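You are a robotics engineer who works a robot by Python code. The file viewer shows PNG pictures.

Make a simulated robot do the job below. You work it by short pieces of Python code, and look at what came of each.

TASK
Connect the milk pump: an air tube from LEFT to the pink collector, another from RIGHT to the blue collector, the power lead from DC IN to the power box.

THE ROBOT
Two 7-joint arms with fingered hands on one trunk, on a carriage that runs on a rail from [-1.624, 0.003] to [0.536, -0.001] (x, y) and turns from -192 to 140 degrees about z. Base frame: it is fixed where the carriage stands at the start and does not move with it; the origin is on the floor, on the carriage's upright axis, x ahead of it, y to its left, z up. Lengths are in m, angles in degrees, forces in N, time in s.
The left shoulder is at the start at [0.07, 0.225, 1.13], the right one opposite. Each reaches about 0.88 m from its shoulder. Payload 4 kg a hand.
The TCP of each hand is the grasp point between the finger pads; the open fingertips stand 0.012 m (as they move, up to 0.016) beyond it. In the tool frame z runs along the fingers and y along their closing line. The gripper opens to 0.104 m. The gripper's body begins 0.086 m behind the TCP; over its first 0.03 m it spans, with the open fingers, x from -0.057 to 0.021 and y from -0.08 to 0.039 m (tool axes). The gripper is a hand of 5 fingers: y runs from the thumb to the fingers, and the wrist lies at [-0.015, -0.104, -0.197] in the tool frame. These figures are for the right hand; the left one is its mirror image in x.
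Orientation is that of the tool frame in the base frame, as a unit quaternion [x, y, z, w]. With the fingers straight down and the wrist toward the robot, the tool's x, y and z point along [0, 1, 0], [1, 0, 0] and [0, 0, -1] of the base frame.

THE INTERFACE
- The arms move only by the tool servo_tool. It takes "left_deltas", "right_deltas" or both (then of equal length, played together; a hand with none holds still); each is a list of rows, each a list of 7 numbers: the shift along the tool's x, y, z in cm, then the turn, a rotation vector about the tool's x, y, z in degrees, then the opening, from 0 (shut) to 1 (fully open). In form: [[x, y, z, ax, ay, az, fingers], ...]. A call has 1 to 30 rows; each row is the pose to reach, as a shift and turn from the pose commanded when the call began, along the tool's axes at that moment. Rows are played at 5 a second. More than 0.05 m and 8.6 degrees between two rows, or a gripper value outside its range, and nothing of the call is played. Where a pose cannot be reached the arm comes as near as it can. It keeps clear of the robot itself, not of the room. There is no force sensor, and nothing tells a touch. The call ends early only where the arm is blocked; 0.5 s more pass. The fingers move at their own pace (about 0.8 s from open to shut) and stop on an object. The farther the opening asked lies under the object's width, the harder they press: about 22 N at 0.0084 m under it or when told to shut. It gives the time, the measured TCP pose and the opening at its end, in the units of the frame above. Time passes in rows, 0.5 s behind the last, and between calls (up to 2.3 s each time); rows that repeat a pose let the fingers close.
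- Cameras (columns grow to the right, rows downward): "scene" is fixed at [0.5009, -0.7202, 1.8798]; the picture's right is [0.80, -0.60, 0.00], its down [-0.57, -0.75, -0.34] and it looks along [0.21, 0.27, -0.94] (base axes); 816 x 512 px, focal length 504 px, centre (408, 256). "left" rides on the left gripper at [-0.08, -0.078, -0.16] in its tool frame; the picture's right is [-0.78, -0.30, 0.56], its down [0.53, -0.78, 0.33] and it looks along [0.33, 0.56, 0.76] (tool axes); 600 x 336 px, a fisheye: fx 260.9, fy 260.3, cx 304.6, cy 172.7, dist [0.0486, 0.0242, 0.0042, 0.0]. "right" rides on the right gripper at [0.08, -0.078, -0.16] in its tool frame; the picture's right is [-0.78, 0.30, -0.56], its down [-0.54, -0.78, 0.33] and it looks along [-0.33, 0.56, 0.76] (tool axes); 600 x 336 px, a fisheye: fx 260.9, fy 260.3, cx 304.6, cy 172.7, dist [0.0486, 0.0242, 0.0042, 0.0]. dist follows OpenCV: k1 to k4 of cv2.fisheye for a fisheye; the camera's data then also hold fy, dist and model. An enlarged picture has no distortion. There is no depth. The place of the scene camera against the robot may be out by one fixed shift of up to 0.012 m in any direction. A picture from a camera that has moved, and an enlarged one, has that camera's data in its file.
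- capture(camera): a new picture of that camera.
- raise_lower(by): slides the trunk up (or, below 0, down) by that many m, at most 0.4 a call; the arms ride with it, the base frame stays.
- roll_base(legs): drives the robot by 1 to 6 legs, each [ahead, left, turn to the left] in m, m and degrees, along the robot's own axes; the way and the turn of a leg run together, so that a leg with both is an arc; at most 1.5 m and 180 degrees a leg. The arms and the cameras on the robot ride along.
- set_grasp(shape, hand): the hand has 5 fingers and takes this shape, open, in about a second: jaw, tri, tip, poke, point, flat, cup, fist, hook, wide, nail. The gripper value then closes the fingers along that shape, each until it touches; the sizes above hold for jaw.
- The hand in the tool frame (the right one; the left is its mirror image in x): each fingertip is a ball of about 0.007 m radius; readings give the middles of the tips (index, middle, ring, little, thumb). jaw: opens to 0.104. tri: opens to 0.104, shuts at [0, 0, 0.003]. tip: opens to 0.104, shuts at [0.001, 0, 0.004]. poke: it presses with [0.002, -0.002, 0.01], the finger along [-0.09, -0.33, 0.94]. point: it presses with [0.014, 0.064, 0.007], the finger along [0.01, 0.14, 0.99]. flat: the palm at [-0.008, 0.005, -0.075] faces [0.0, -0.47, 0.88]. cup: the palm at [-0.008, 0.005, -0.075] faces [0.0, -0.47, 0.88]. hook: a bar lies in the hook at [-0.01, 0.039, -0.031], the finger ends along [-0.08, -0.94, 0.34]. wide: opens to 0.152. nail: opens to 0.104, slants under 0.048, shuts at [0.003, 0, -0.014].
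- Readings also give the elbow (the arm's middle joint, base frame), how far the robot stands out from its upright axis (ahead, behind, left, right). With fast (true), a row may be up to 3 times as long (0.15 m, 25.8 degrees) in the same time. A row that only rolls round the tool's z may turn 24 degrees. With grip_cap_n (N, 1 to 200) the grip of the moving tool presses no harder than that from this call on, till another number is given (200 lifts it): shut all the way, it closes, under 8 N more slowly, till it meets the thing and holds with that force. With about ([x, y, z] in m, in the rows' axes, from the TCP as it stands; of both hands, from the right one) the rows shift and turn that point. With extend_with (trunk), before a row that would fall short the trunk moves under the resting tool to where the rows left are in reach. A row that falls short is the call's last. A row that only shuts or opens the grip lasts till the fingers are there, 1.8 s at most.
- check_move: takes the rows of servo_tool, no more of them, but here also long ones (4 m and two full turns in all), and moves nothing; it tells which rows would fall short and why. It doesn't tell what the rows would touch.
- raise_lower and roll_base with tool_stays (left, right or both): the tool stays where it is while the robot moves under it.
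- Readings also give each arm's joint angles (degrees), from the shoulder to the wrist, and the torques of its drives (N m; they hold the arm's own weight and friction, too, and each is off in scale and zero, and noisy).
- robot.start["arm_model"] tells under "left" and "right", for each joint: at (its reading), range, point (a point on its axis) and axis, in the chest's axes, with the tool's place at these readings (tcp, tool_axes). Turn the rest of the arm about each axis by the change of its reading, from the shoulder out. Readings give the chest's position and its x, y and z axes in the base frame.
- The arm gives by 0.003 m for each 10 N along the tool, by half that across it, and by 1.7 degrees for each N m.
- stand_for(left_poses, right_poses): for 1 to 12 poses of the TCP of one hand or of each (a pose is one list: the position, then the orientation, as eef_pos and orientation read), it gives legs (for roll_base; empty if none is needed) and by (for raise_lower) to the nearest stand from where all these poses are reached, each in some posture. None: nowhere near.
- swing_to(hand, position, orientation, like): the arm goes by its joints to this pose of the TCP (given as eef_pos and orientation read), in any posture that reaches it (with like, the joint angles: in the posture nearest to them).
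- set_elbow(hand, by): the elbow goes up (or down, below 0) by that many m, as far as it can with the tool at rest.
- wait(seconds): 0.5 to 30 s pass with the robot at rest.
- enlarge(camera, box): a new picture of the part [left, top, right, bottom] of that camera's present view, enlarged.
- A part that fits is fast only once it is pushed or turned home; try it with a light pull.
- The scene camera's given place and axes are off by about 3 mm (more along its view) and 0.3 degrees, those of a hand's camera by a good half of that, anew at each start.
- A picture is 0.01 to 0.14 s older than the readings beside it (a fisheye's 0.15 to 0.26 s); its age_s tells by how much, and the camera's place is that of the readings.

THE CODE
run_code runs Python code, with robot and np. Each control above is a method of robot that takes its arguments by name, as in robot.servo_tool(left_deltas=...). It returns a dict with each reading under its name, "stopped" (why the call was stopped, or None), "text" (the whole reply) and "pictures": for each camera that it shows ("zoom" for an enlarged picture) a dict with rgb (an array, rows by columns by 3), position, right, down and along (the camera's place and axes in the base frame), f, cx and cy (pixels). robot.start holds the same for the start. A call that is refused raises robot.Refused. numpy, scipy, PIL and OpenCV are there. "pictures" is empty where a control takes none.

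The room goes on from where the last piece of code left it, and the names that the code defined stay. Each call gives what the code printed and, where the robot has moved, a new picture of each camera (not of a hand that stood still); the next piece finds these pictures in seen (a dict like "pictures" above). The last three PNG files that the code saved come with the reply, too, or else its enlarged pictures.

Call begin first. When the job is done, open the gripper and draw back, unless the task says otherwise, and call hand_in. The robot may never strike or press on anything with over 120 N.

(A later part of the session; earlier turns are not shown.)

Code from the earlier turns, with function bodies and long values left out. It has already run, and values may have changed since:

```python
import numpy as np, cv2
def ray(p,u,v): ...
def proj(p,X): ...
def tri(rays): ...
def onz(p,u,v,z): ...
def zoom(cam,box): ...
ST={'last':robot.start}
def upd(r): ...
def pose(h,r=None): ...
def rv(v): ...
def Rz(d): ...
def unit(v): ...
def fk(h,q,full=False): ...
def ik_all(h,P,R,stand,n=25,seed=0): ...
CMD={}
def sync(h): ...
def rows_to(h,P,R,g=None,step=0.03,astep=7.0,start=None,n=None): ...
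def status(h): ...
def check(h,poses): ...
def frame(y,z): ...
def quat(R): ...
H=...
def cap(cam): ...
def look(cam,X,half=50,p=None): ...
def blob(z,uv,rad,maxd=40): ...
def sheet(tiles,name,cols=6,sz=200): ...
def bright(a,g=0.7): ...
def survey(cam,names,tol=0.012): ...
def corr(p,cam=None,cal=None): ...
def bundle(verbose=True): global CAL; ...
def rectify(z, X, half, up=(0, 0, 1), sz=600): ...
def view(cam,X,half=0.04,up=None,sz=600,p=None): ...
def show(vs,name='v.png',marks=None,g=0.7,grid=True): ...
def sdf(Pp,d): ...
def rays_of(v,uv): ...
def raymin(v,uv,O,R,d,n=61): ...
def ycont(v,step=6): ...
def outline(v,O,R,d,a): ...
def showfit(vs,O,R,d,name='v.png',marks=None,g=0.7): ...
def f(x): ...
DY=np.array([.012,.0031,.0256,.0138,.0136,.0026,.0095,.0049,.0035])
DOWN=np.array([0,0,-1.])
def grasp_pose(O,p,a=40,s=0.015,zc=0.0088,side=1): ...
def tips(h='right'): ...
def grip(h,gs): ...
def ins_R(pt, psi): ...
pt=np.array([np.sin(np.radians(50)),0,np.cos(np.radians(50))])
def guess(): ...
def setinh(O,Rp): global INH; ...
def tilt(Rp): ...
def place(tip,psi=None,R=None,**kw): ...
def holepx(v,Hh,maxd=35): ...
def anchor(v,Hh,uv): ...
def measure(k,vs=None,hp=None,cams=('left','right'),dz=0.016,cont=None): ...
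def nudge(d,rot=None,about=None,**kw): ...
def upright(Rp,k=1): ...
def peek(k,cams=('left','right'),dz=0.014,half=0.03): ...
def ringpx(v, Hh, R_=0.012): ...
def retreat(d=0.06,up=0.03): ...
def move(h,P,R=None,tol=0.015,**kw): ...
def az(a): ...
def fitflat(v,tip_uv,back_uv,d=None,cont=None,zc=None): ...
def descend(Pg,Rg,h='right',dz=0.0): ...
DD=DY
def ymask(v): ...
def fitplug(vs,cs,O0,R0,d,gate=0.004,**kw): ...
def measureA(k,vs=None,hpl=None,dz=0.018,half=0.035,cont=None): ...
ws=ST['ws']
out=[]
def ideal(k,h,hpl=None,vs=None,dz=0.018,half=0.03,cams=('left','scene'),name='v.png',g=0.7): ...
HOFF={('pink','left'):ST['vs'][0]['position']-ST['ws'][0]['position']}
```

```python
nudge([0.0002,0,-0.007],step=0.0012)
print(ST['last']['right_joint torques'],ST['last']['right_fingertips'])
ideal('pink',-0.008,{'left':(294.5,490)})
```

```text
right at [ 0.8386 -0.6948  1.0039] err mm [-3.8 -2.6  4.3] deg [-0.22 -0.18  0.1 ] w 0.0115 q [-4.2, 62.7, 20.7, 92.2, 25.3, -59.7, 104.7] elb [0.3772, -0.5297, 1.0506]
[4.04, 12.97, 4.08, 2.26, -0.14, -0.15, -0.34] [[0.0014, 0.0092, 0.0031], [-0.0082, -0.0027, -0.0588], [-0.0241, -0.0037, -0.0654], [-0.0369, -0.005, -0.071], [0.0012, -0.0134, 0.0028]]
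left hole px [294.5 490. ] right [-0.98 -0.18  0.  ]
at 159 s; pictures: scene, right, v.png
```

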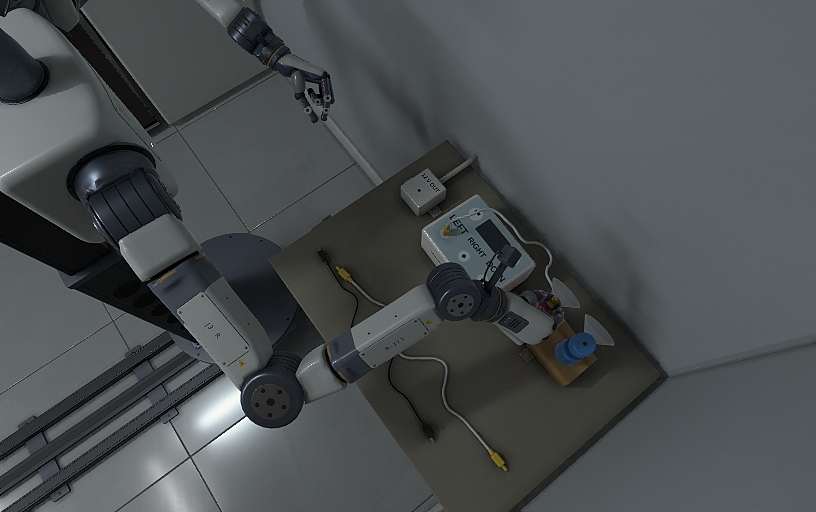

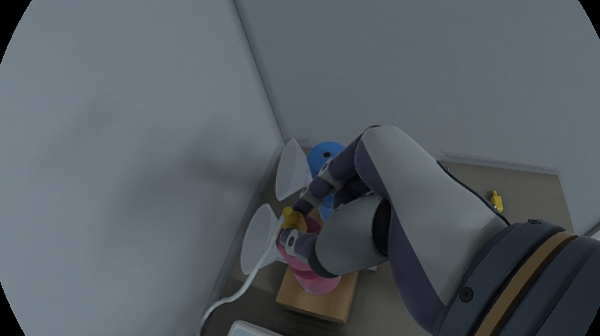

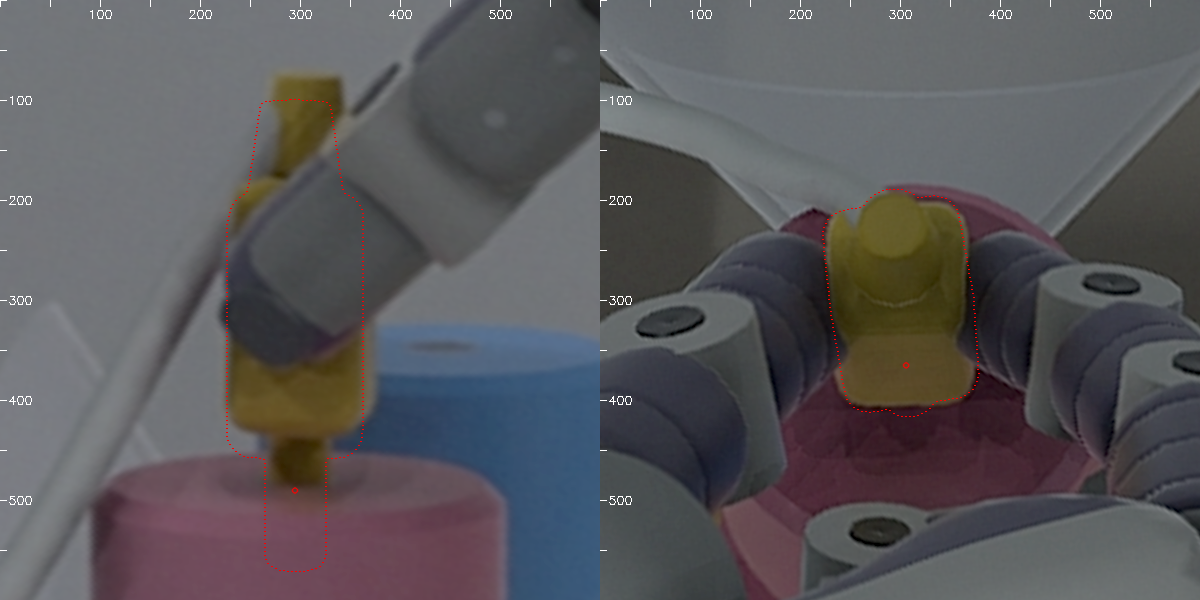

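```python
nudge([0.0007,0.0005,-0.006],step=0.0012)
print(ST['last']['right_joint torques'])
X=H['pink']+[0,0,.018]
v1=view('left',X,0.03)
nudge([0.0004,0.0004,-0.003],step=0.001)
print(ST['last']['right_joint torques'])
show([v1,view('left',X,0.03),view('scene',X,0.03)])
```

```text
right at [ 0.8402 -0.6926  0.9997] err mm [-2.9 -0.9  6.1] deg [-0.22 -0.18  0.1 ] w 0.0116 q [-4.1, 62.1, 20.3, 92.0, 24.5, -59.2, 104.9] elb [0.3772, -0.5317, 1.049]
[3.67, 12.13, 2.75, 1.84, 0.16, -0.26, -0.34]
right at [ 0.8402 -0.6923  0.9994] err mm [-3.3 -1.   8.8] deg [-0.33 -0.54  0.05] w 0.0116 q [-4.2, 61.8, 20.3, 92.0, 24.3, -58.9, 104.9] elb [0.3762, -0.5293, 1.0406]
[1.75, 10.38, 1.77, 1.45, 0.46, -0.7, -0.46]
at 162 s; pictures: scene, right, v.png
```

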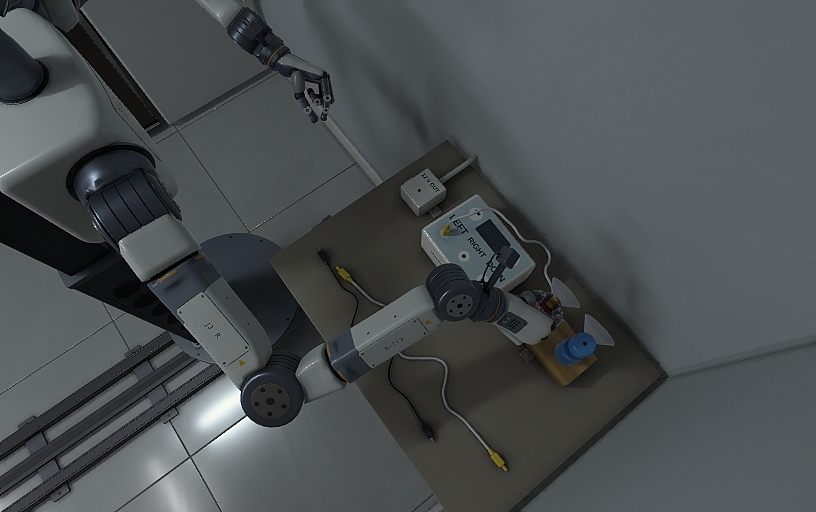

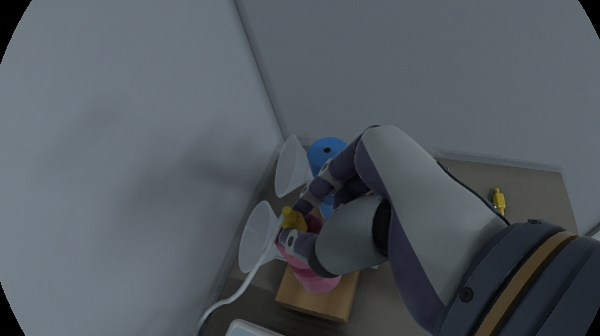

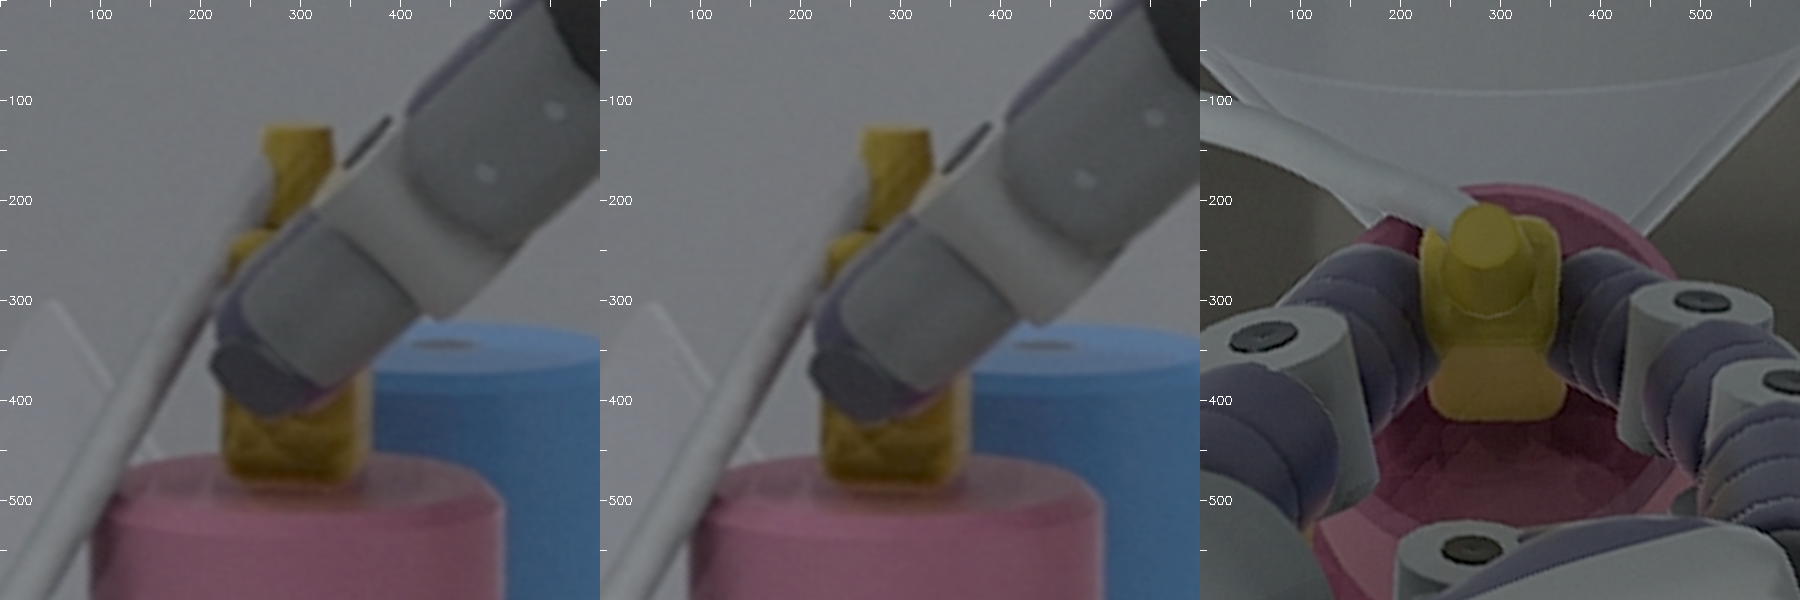

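```python
nudge([-0.0012,-0.0008,0.0085],step=0.002,quiet=True)
nudge([0,0,0.0025],step=0.001)
print(ST['last']['right_joint torques'])
v1=view('left',X,0.03)
nudge([0.0003,0.0003,-0.004],step=0.002,hold=1,quiet=True)
grip('right',[.08,.14,.2,.28,.36])
retreat(0.08,0.04)
show([v1,view('left',X,0.03),view('left',[0.84,-0.6,0.96],0.14)])
```

```text
right at [ 0.8401 -0.6923  1.001 ] err mm [-2.2 -0.2 -0.6] deg [0.18 0.08 0.03] w 0.0108 q [-3.9, 62.3, 20.5, 92.1, 25.3, -60.0, 104.4] elb [0.3774, -0.528, 1.0481]
[8.4, 17.39, 7.31, 4.13, -0.84, 0.96, -0.04]
w 0.0334 [-0.0008, 0.0257, 0.004] [0.0002, -0.0265, 0.0026] [0.8394, -0.6931, 0.9966]
at 171 s; pictures: scene, right, v.png
```

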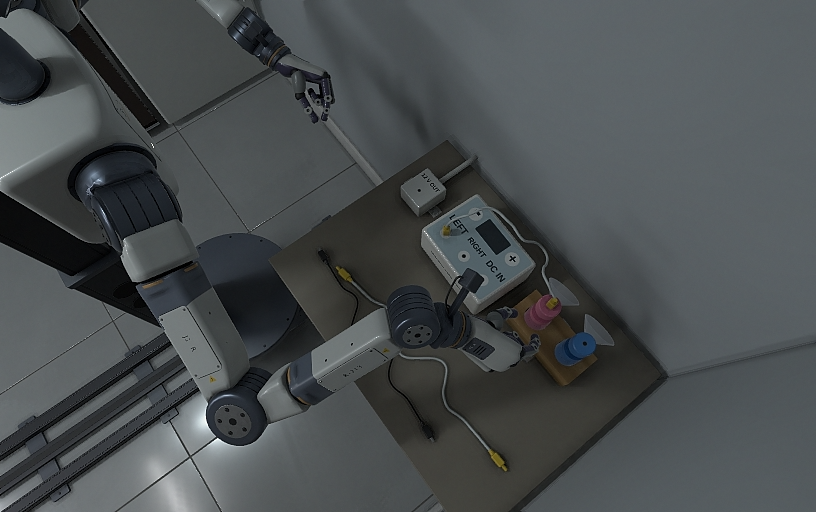

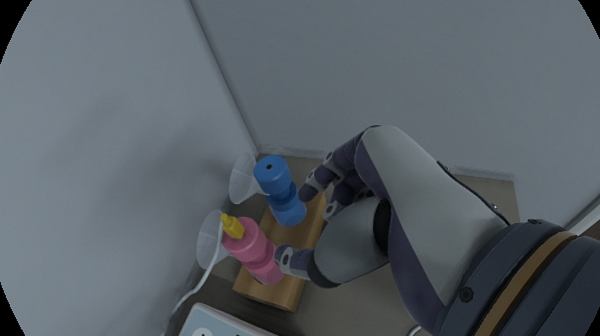

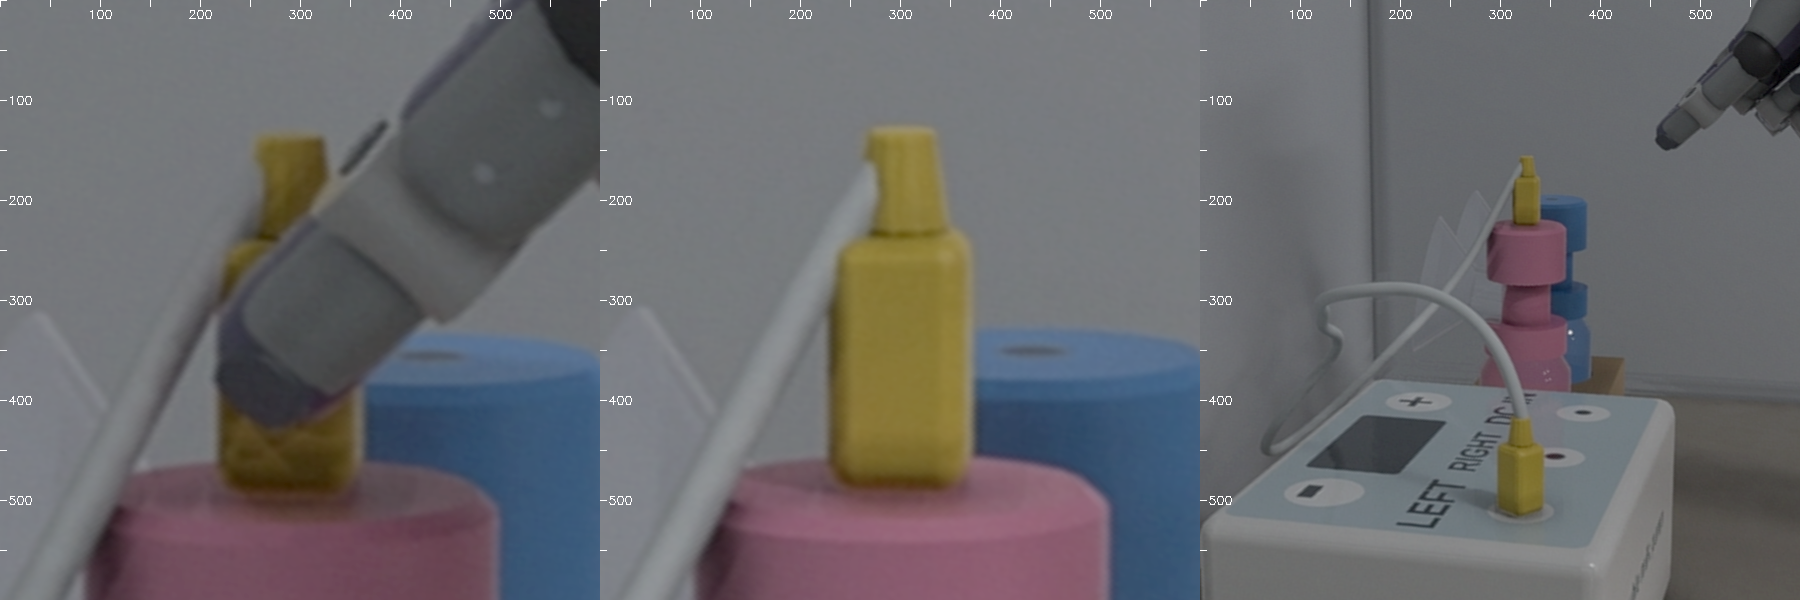

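```python
vb=view('scene',[0.595,-0.34,0.828],0.075);vl=view('left',[0.595,-0.34,0.828],0.06)
show([vb,vl],g=0.6)
```

```text
at 171 s; pictures: v.png
```

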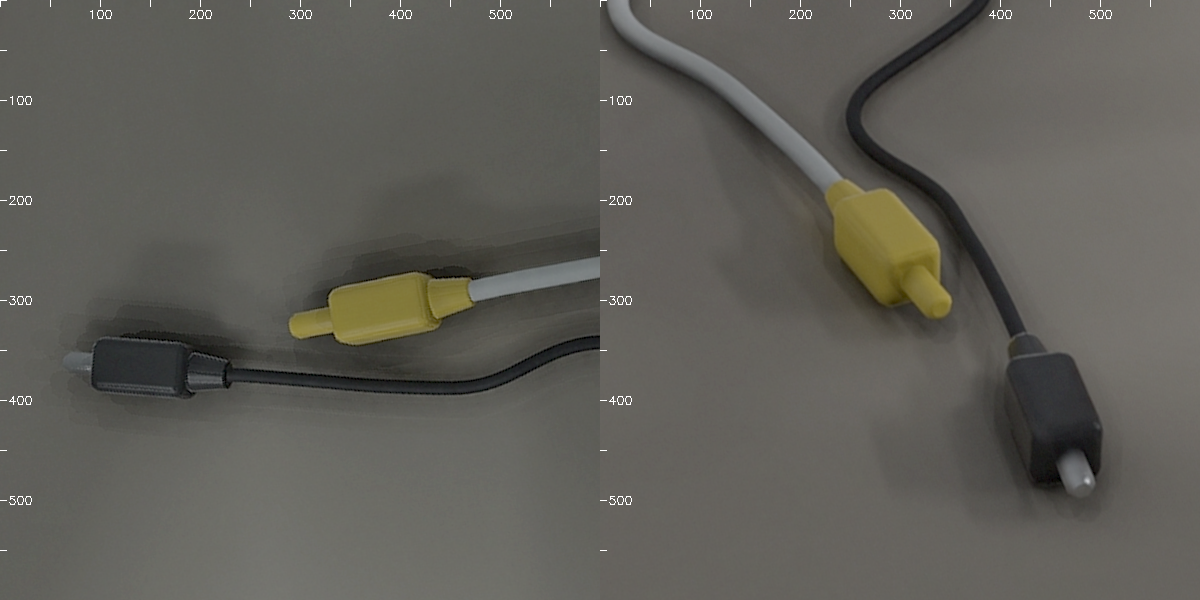

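```python
DK=np.array([.009,.00275,.0256,.0138,.0136,.0026,.0095,.0045,.003])
nocont=lambda v,s: np.zeros((0,2))
print(tri([ray(vb,64,361),ray(vl,482,487)]),tri([ray(vb,228,375),ray(vl,424,343)]))
Ok,Rk=fitflat(vb,(64,361),(228,375),DK,nocont)
showfit([vb,vl],Ok,Rk,DK,'a.png',g=.6)
Pg,Rg=grasp_pose(Ok,Rk[:,2],15,s=0.013,zc=0.0075)
Rm=frame([1,0,0],[0,0,-1])
check('right',[([0.68,-0.58,1.02],Rm),([0.6,-0.38,0.93],Rg),(Pg,Rg),(Pg+[-.04,0,0],Rg)])
move('right',[0.68,-0.58,1.02],Rm,g=0.28)
move('right',[0.60,-0.38,0.93],Rg)
move('right',Pg+[0,0,.05],Rg,hold=1)
```

```text
(array([ 0.5808, -0.2755,  0.8269]), [0.6, 0.6]) (array([ 0.5762, -0.3203,  0.8271]), [0.55, 0.55])
O [ 0.5803 -0.2854  0.8278] az 84.1
right hand would fall short: row 3, 4 (row 3: joint 4 at its end (1 is at the shoulder); short by 0.086 m and 0.0 degrees; the last pose is in reach with the trunk moved by 0.05 m; with extend_with the robot looks for a place from which the rows are in reach)
right fingertips at the last pose, as now bent (base frame): [[0.562, -0.303, 0.828], [0.53, -0.321, 0.875], [0.526, -0.339, 0.88], [0.523, -0.352, 0.883], [0.51, -0.298, 0.829]]
right at [ 0.678  -0.5801  1.0204] err mm [-2.  -0.1  0.4] deg [-0.16  0.49  0.16] w 0.0294 q [-45.3, 64.2, 66.4, 107.3, 81.4, -75.7, -6.8] elb [0.2835, -0.5422, 1.1039]
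right at [ 0.5994 -0.381   0.9285] err mm [-0.6 -1.  -1.5] deg [-0.19  0.16 -0.19] w 0.0294 q [-47.9, 37.1, 52.3, 141.8, 67.6, -70.8, 16.3] elb [0.1859, -0.4424, 1.0163]
right at [ 0.594  -0.3617  0.9163] err mm [ 15.1 -62.   34.5] deg [-0.27  0.08 -0.21] w 0.0294 q [-48.4, 35.0, 48.5, 144.0, 63.2, -69.4, 17.3] elb [0.1778, -0.4311, 1.0134]
clock: 176.9
left_eef_pos: [0.7426, -0.0792, 0.9598]
left_orientation: [0.731, 0.464, -0.422, 0.268]
left_width: 0.005
left_shape: tip
left_fingertips: [[-0.0018, 0.0089, 0.0043], [0.009, -0.0041, -0.0468], [0.0244, -0.0075, -0.0562], [0.0358, -0.007, -0.0619], [0.0, -0.011, 0.0025]]
left_joint angles: [77.4, 38.5, -103.6, 112.7, 48.7, -8.8, 95.4]
left_joint torques: [15.29, -2.81, 5.99, 1.99, 0.1
Traceback (most recent call last):
  File "code50", line 12, in <module>
    move('right',Pg+[0,0,.05],Rg,hold=1)
    ~~~~^^^^^^^^^^^^^^^^^^^^^^^^^^^^^^^^
  File "code33", line 8, in move
    print(r['text'][:400]);sync(h);raise RuntimeError('fell short')
                                   ^^^^^^^^^^^^^^^^^^^^^^^^^^^^^^^^
RuntimeError: fell short
at 177 s; pictures: scene, right, a.png
```

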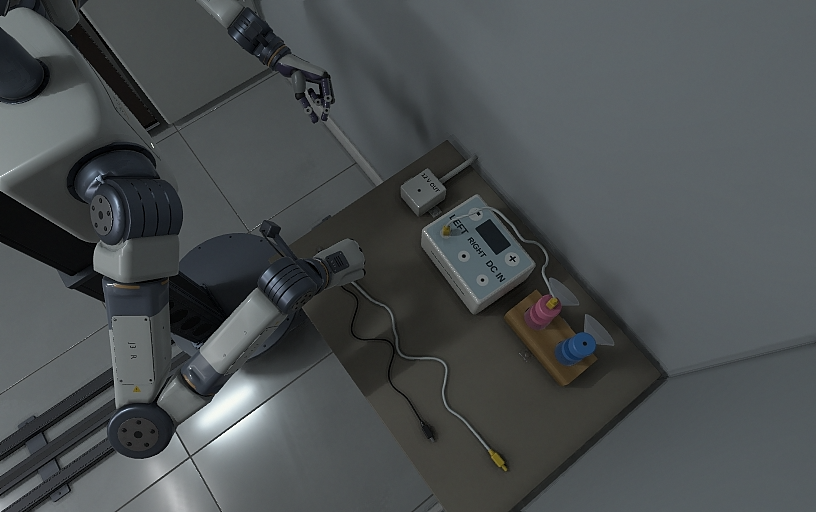

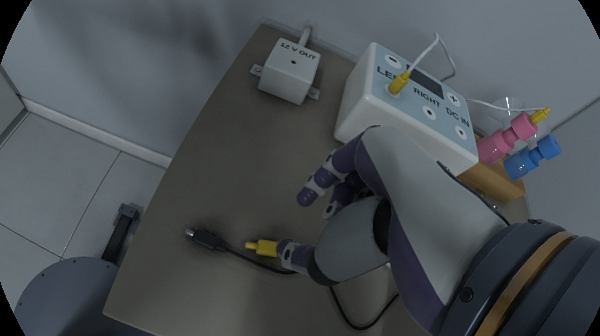

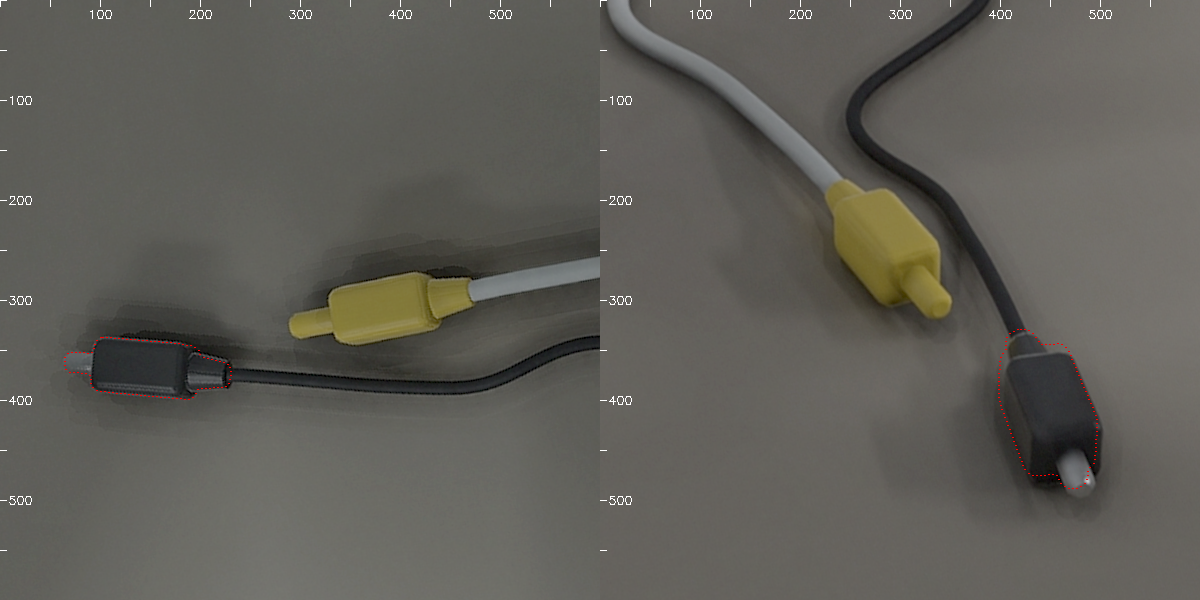

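```python
r=upd(robot.roll_base(legs=[[-0.12,0,0]],tool_stays='both'));print(r['robot x, y, heading']);status('right');status('left')
sync('left');sync('right')
check('right',[(Pg+[0,0,.05],Rg),(Pg,Rg),(Pg+[-.04,0,0],Rg)])
move('right',Pg+[0,0,.05],Rg,hold=1)
descend(Pg,Rg,dz=0.001)
show([view('right',Pg,0.04),view('left',Pg,0.05)],marks=tips(),g=.6)
```

```text
[0.1823, -0.0012, 0.1]
right P [ 0.5928 -0.3642  0.9149] z [ 0.0222  0.2545 -0.9668] y [ 0.9942 -0.1075 -0.0054] w 0.0294 q [-24.0, 54.2, 24.7, 129.5, 56.9, -68.2, 31.4] elbow [0.1856, -0.5064, 1.0157] chest [0.1787, -0.0014, 1.2015]
left P [ 0.741  -0.0833  0.9589] z [-0.3696 -0.784  -0.4987] y [ 0.9047 -0.426  -0.0007] w 0.005 q [98.6, 20.7, -132.1, 86.3, 54.6, 19.8, 111.0] elbow [0.5703, 0.3289, 1.2393] chest [0.1787, -0.0014, 1.2015]
every row is in reach
right fingertips at the last pose, as now bent (base frame): [[0.561, -0.301, 0.829], [0.532, -0.32, 0.876], [0.528, -0.337, 0.879], [0.525, -0.349, 0.882], [0.517, -0.296, 0.83]]
right at [ 0.5788 -0.2988  0.8839] err mm [-0.1  0.9  2.1] deg [ 0.29 -0.08  0.18] w 0.0294 q [-21.5, 49.7, 11.5, 135.6, 43.0, -67.8, 39.5] elb [0.1856, -0.4881, 0.9942]
right at [ 0.5793 -0.3002  0.8346] err mm [ 0.3 -0.2  1.8] deg [ 0.29 -0.08  0.18] w 0.0294 q [-23.5, 45.9, 7.0, 130.5, 37.9, -61.2, 36.2] elb [0.1729, -0.4695, 0.9776]
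off [ 0.4 -0.5  2.8]
at 184 s; pictures: scene, right, v.png
```

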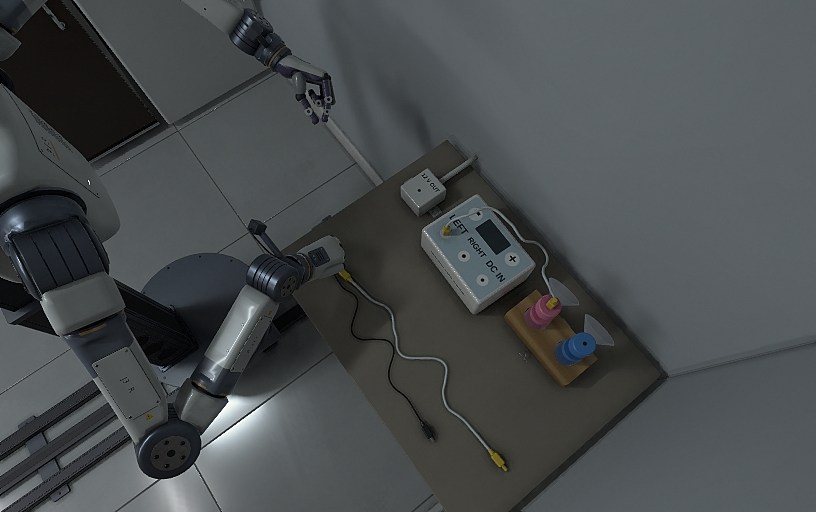

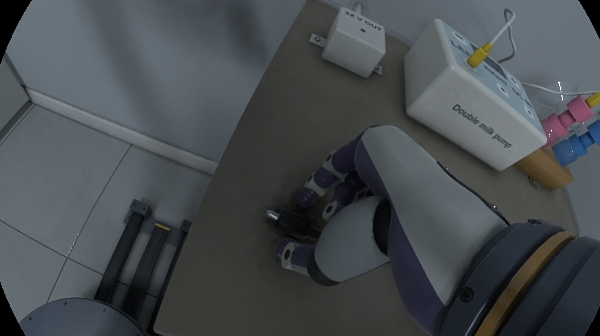

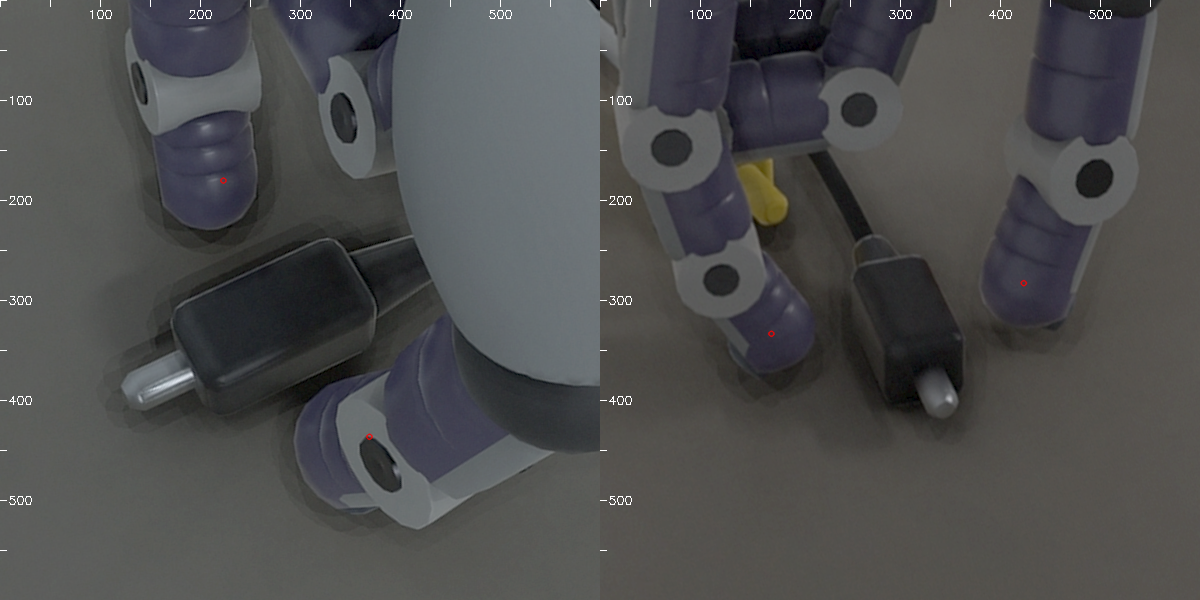

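```python
move('right',CMD['right'][0]+[0,0,-0.003],step=0.002,quiet=True)
grip('right',[.2,.15,.11,.06,0,0])
P0=CMD['right'][0].copy()
move('right',P0+[-0.002,0,0.005],step=0.003,quiet=True)
move('right',P0+[-0.04,0.0,0.005],step=0.006,quiet=True)
move('right',P0+[-0.04,0.0,0.001],step=0.003,hold=1)
grip('right',[.1,.17,.24,.3])
move('right',CMD['right'][0]+[0,0,0.035],step=0.008,quiet=True)
move('right',[0.66,-0.33,0.95],step=0.025,hold=1)
vb=view('scene',[0.58,-0.34,0.828],0.075);vl=view('left',[0.58,-0.34,0.828],0.06);vr=view('right',[0.58,-0.34,0.828],0.06,up=(1,0,0))
show([vb,vl,vr],g=0.6)
```

```text
w 0.0157 [0.001, 0.0118, 0.003] [-0.0012, -0.0111, 0.0006] [0.5782, -0.2999, 0.832]
right at [ 0.538  -0.2995  0.8325] err mm [-1.   0.5  1.7] deg [ 0.29 -0.08  0.18] w 0.0157 q [-34.4, 44.2, 13.0, 135.6, 37.0, -58.4, 35.1] elb [0.1281, -0.469, 0.9913]
w 0.0319 [0.0002, 0.0228, 0.0036] [0.0003, -0.0229, 0.003] [0.538, -0.2995, 0.8326]
right at [ 0.6601 -0.3294  0.9507] err mm [0.1 0.6 0.7] deg [0.22 0.17 0.22] w 0.0319 q [3.4, 59.2, 2.1, 123.8, 55.8, -73.0, 40.1] elb [0.2788, -0.5171, 1.0289]
at 196 s; pictures: scene, right, v.png
```

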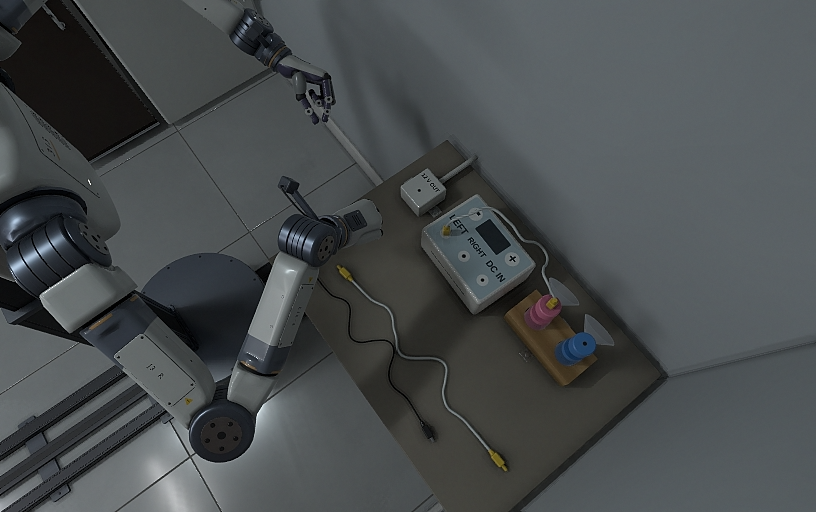

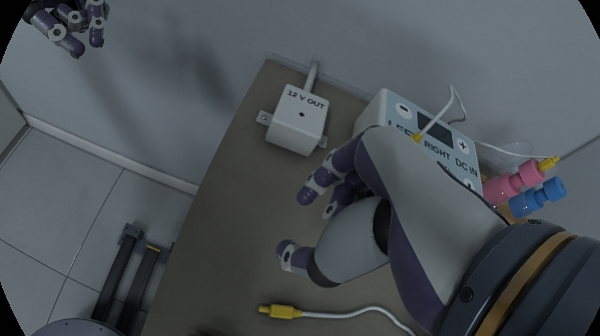

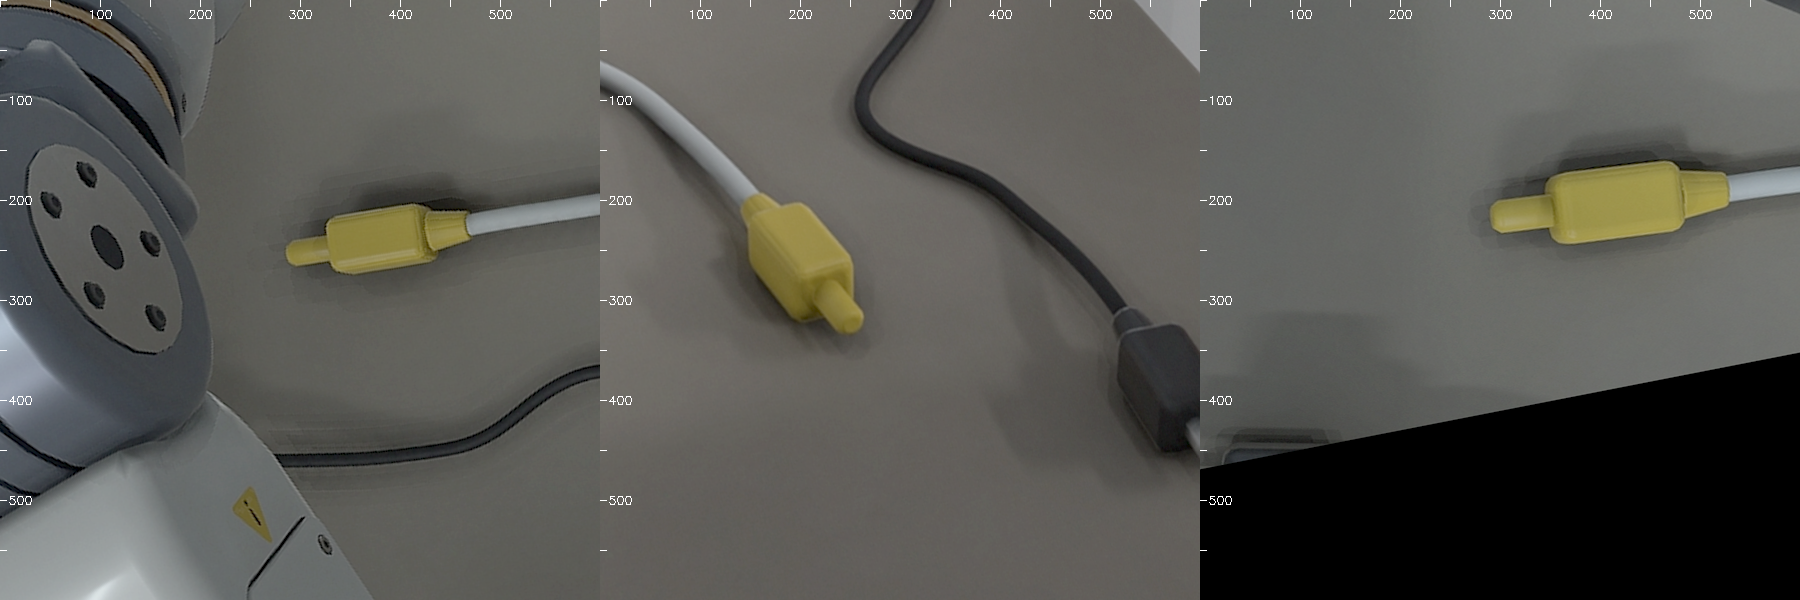

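```python
DD=DY
O2,R2=fitflat(vb,(287,254),(468,223))
Pg,Rg=grasp_pose(O2,R2[:,2],40,s=0.015,zc=0.0072)
Ri=ins_R(pt,90)
check('right',[(Pg+[0,0,.06],Rg),(Pg,Rg),([0.66,-0.42,0.93],Rg),([0.72,-0.49,0.98],Ri),(H['RIGHT']+[0,0,.04],Ri),(H['RIGHT']+[0,0,.01],Ri)])
move('right',Pg+[0,0,.06],Rg,g=0.28,hold=1)
upd(robot.set_elbow(hand='right',by=0.06));status('right');sync('right')
descend(Pg,Rg,dz=0.0)
show([view('right',Pg,0.04),view('left',Pg,0.05)],marks=tips())
```

```text
O [ 0.593  -0.3488  0.8278] az 97.1
every row is in reach
right fingertips at the last pose, as now bent (base frame): [[0.801, -0.485, 0.927], [0.767, -0.512, 0.966], [0.772, -0.515, 0.984], [0.773, -0.516, 0.997], [0.8, -0.531, 0.928]]
right at [ 0.5934 -0.3662  0.8926] err mm [-1.8  0.1  2. ] deg [ 0.12 -0.29 -0.17] w 0.031 q [-20.1, 48.6, 25.0, 107.4, 94.1, -66.6, -1.0] elb [0.1906, -0.4861, 0.9895]
right P [ 0.5936 -0.3655  0.8902] z [-0.0767  0.6374 -0.7667] y [0.9925 0.1223 0.0024] w 0.031 q [-27.7, 59.2, 21.8, 107.3, 103.4, -54.6, -3.2] elbow [0.1867, -0.5213, 1.0445] chest [0.1778, -0.001, 1.2014]
right at [ 0.5968 -0.3671  0.8327] err mm [ 1.7 -2.4  2.1] deg [-0.07 -0.02  0.01] w 0.0284 q [-22.7, 55.6, 12.6, 100.6, 102.5, -52.0, -10.6] elb [0.194, -0.5091, 1.0196]
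off [ 1.6 -0.8  2.1]
at 202 s; pictures: scene, right, v.png
```

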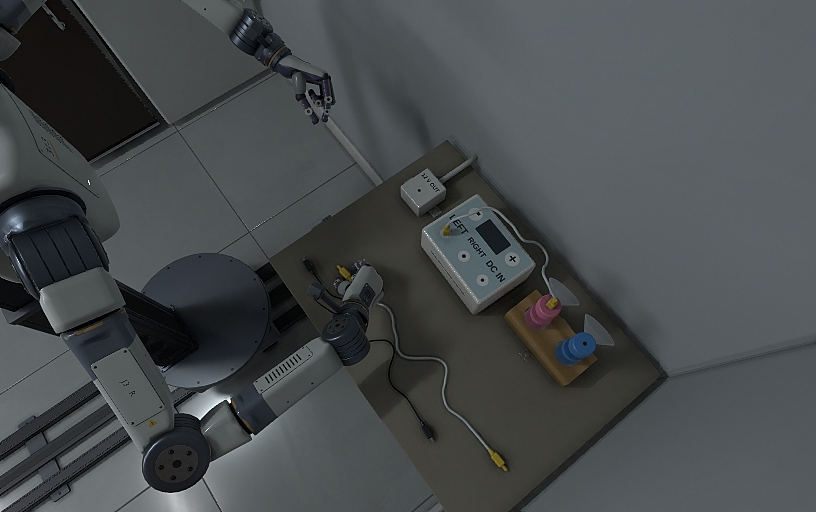

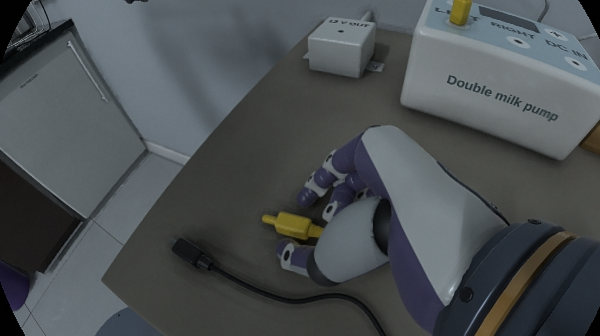

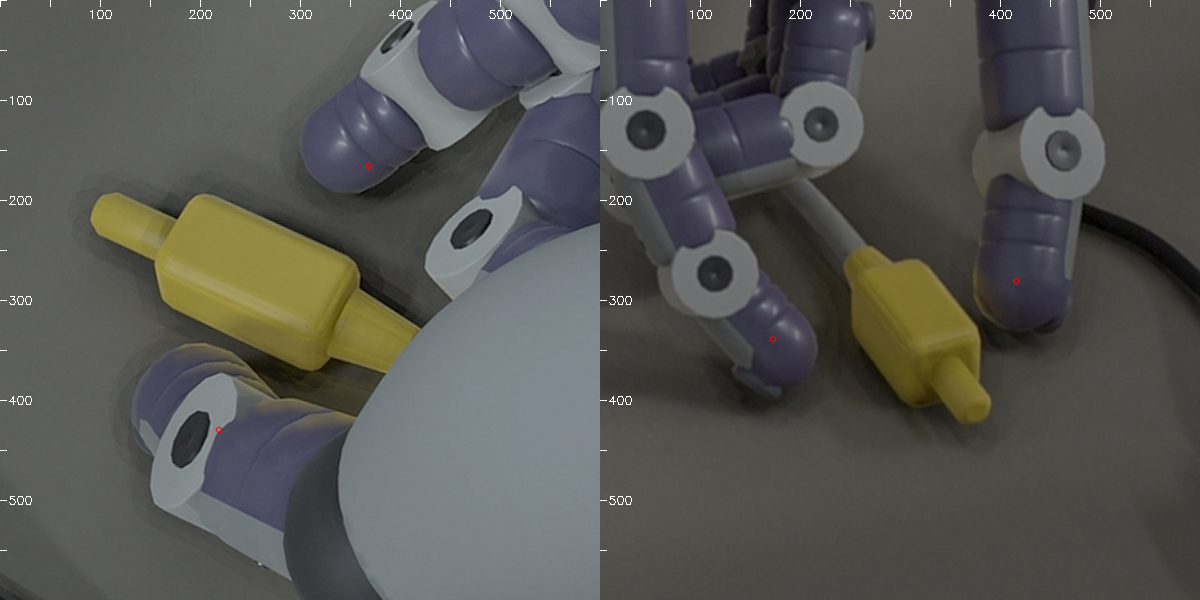

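```python
move('right',CMD['right'][0]+[-0.0015,0,-0.0008],step=0.002,quiet=True)
grip('right',[.2,.15,.11,.06,0,0])
P0=CMD['right'][0].copy()
move('right',P0+[0,0,0.03],step=0.006,hold=1)
va=[view(c,pose('right')[0],0.04) for c in ('right','left')];show(va,'a.png')
move('right',[0.65,-0.41,0.94],step=0.015)
move('right',[0.72,-0.49,0.985],Ri,step=0.015,astep=5,hold=2)
X=pose('right')[0]
vs=[view('left',X,0.04),view('right',X,0.04)]
INH=(np.array([0,0,.0025])+pt*0.017,frame([0,1,0],pt))
O0,R0=guess();cs=[ycont(v,4) for v in vs];cs[0]=cs[0][cs[0][:,1]>390]
O,Rp,q=fitplug(vs,cs,O0,R0,DY);setinh(O,Rp);print(INH,q,'tilt',tilt(Rp))
showfit(vs,O,Rp,DY)
```

```text
w 0.0153 [0.0009, 0.0136, 0.0036] [0.0015, -0.011, 0.0014] [0.5958, -0.3658, 0.8306]
right at [ 0.5961 -0.3655  0.8608] err mm [ 2.5 -0.8  1. ] deg [-0.05  0.01 -0.06] w 0.0157 q [-25.3, 57.5, 16.8, 104.0, 102.9, -52.9, -7.0] elb [0.1867, -0.517, 1.0306]
right at [ 0.6521 -0.4126  0.9423] err mm [ 2.1 -2.6  2.3] deg [-0.05  0.01 -0.06] w 0.0122 q [-10.0, 67.3, 12.5, 94.8, 110.5, -60.4, -4.2] elb [0.2479, -0.5418, 1.0714]
right at [ 0.7223 -0.4916  0.9856] err mm [ 2.3 -1.6  0.6] deg [ 0.1   0.2  -0.21] w 0.0142 q [5.4, 58.9, 16.8, 88.0, 104.1, -72.8, -117.9] elb [0.282, -0.5209, 1.0313]
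(array([0.0138, 0.0041, 0.0122]), array([[ 0.4315, -0.0133,  0.902 ],
       [-0.0484,  0.9981,  0.0378],
       [-0.9008, -0.06  ,  0.43  ]])) 0.5021645021645021 tilt [-14.7   2.3]
at 215 s; pictures: scene, right, a.png, v.png
```

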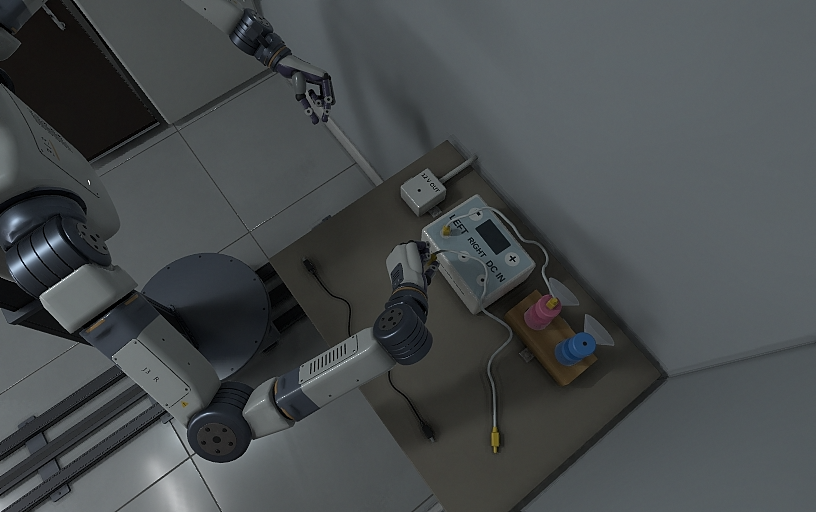

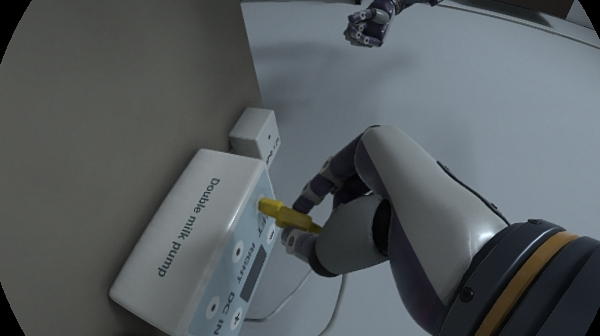

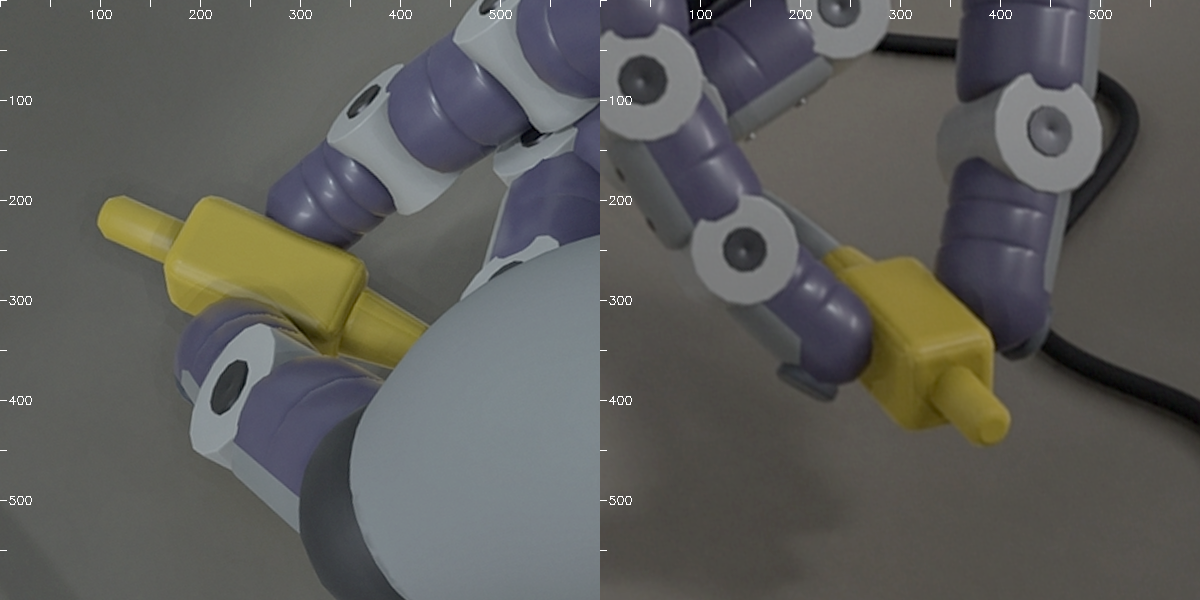

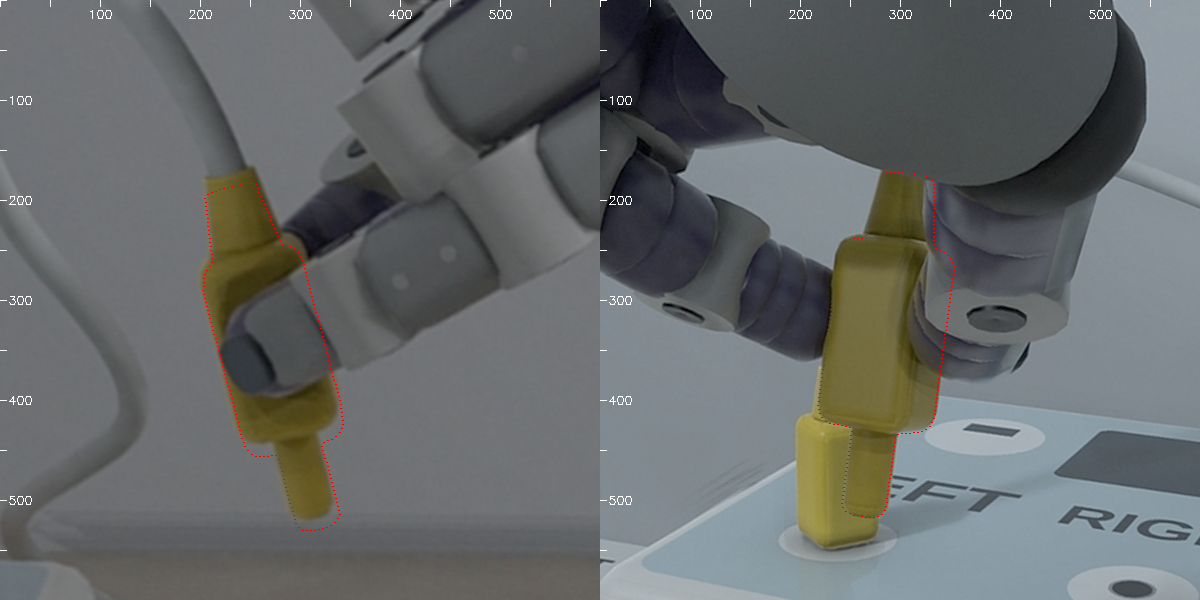

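```python
Rn=ins_R(INH[1][:,2],85)
check('right',[(H['RIGHT']+[0,0,.05],Rn),(H['RIGHT']+[0,0,.008],Rn)])
place(H['RIGHT']+[-0.03,0,.04],85,step=0.012,astep=4)
place(H['RIGHT']+[0,0,.014],step=0.008,hold=2)
X=H['RIGHT']+[0,0,.025]
vs=[view('left',X,0.04),view('right',X,0.04)]
show(vs+[view('left',[0.82,-0.55,0.96],0.14)],marks=[H['RIGHT']])
```

```text
every row is in reach
right fingertips at the last pose, as now bent (base frame): [[0.803, -0.496, 0.925], [0.75, -0.505, 0.96], [0.752, -0.506, 0.978], [0.752, -0.508, 0.991], [0.8, -0.52, 0.926]]
right at [ 0.7647 -0.513   0.9894] err mm [ 2.  -2.5  1.1] deg [-0.03 -0.06  0.09] w 0.0148 q [7.6, 51.8, 18.8, 85.2, 100.5, -63.8, -130.4] elb [0.297, -0.4954, 1.0011]
right at [ 0.7938 -0.5097  0.9641] err mm [1.1 0.8 1.8] deg [-0.03 -0.06  0.09] w 0.0148 q [14.5, 49.2, 12.7, 78.1, 98.8, -63.1, -134.5] elb [0.3223, -0.486, 0.9929]
at 219 s; pictures: scene, right, v.png
```

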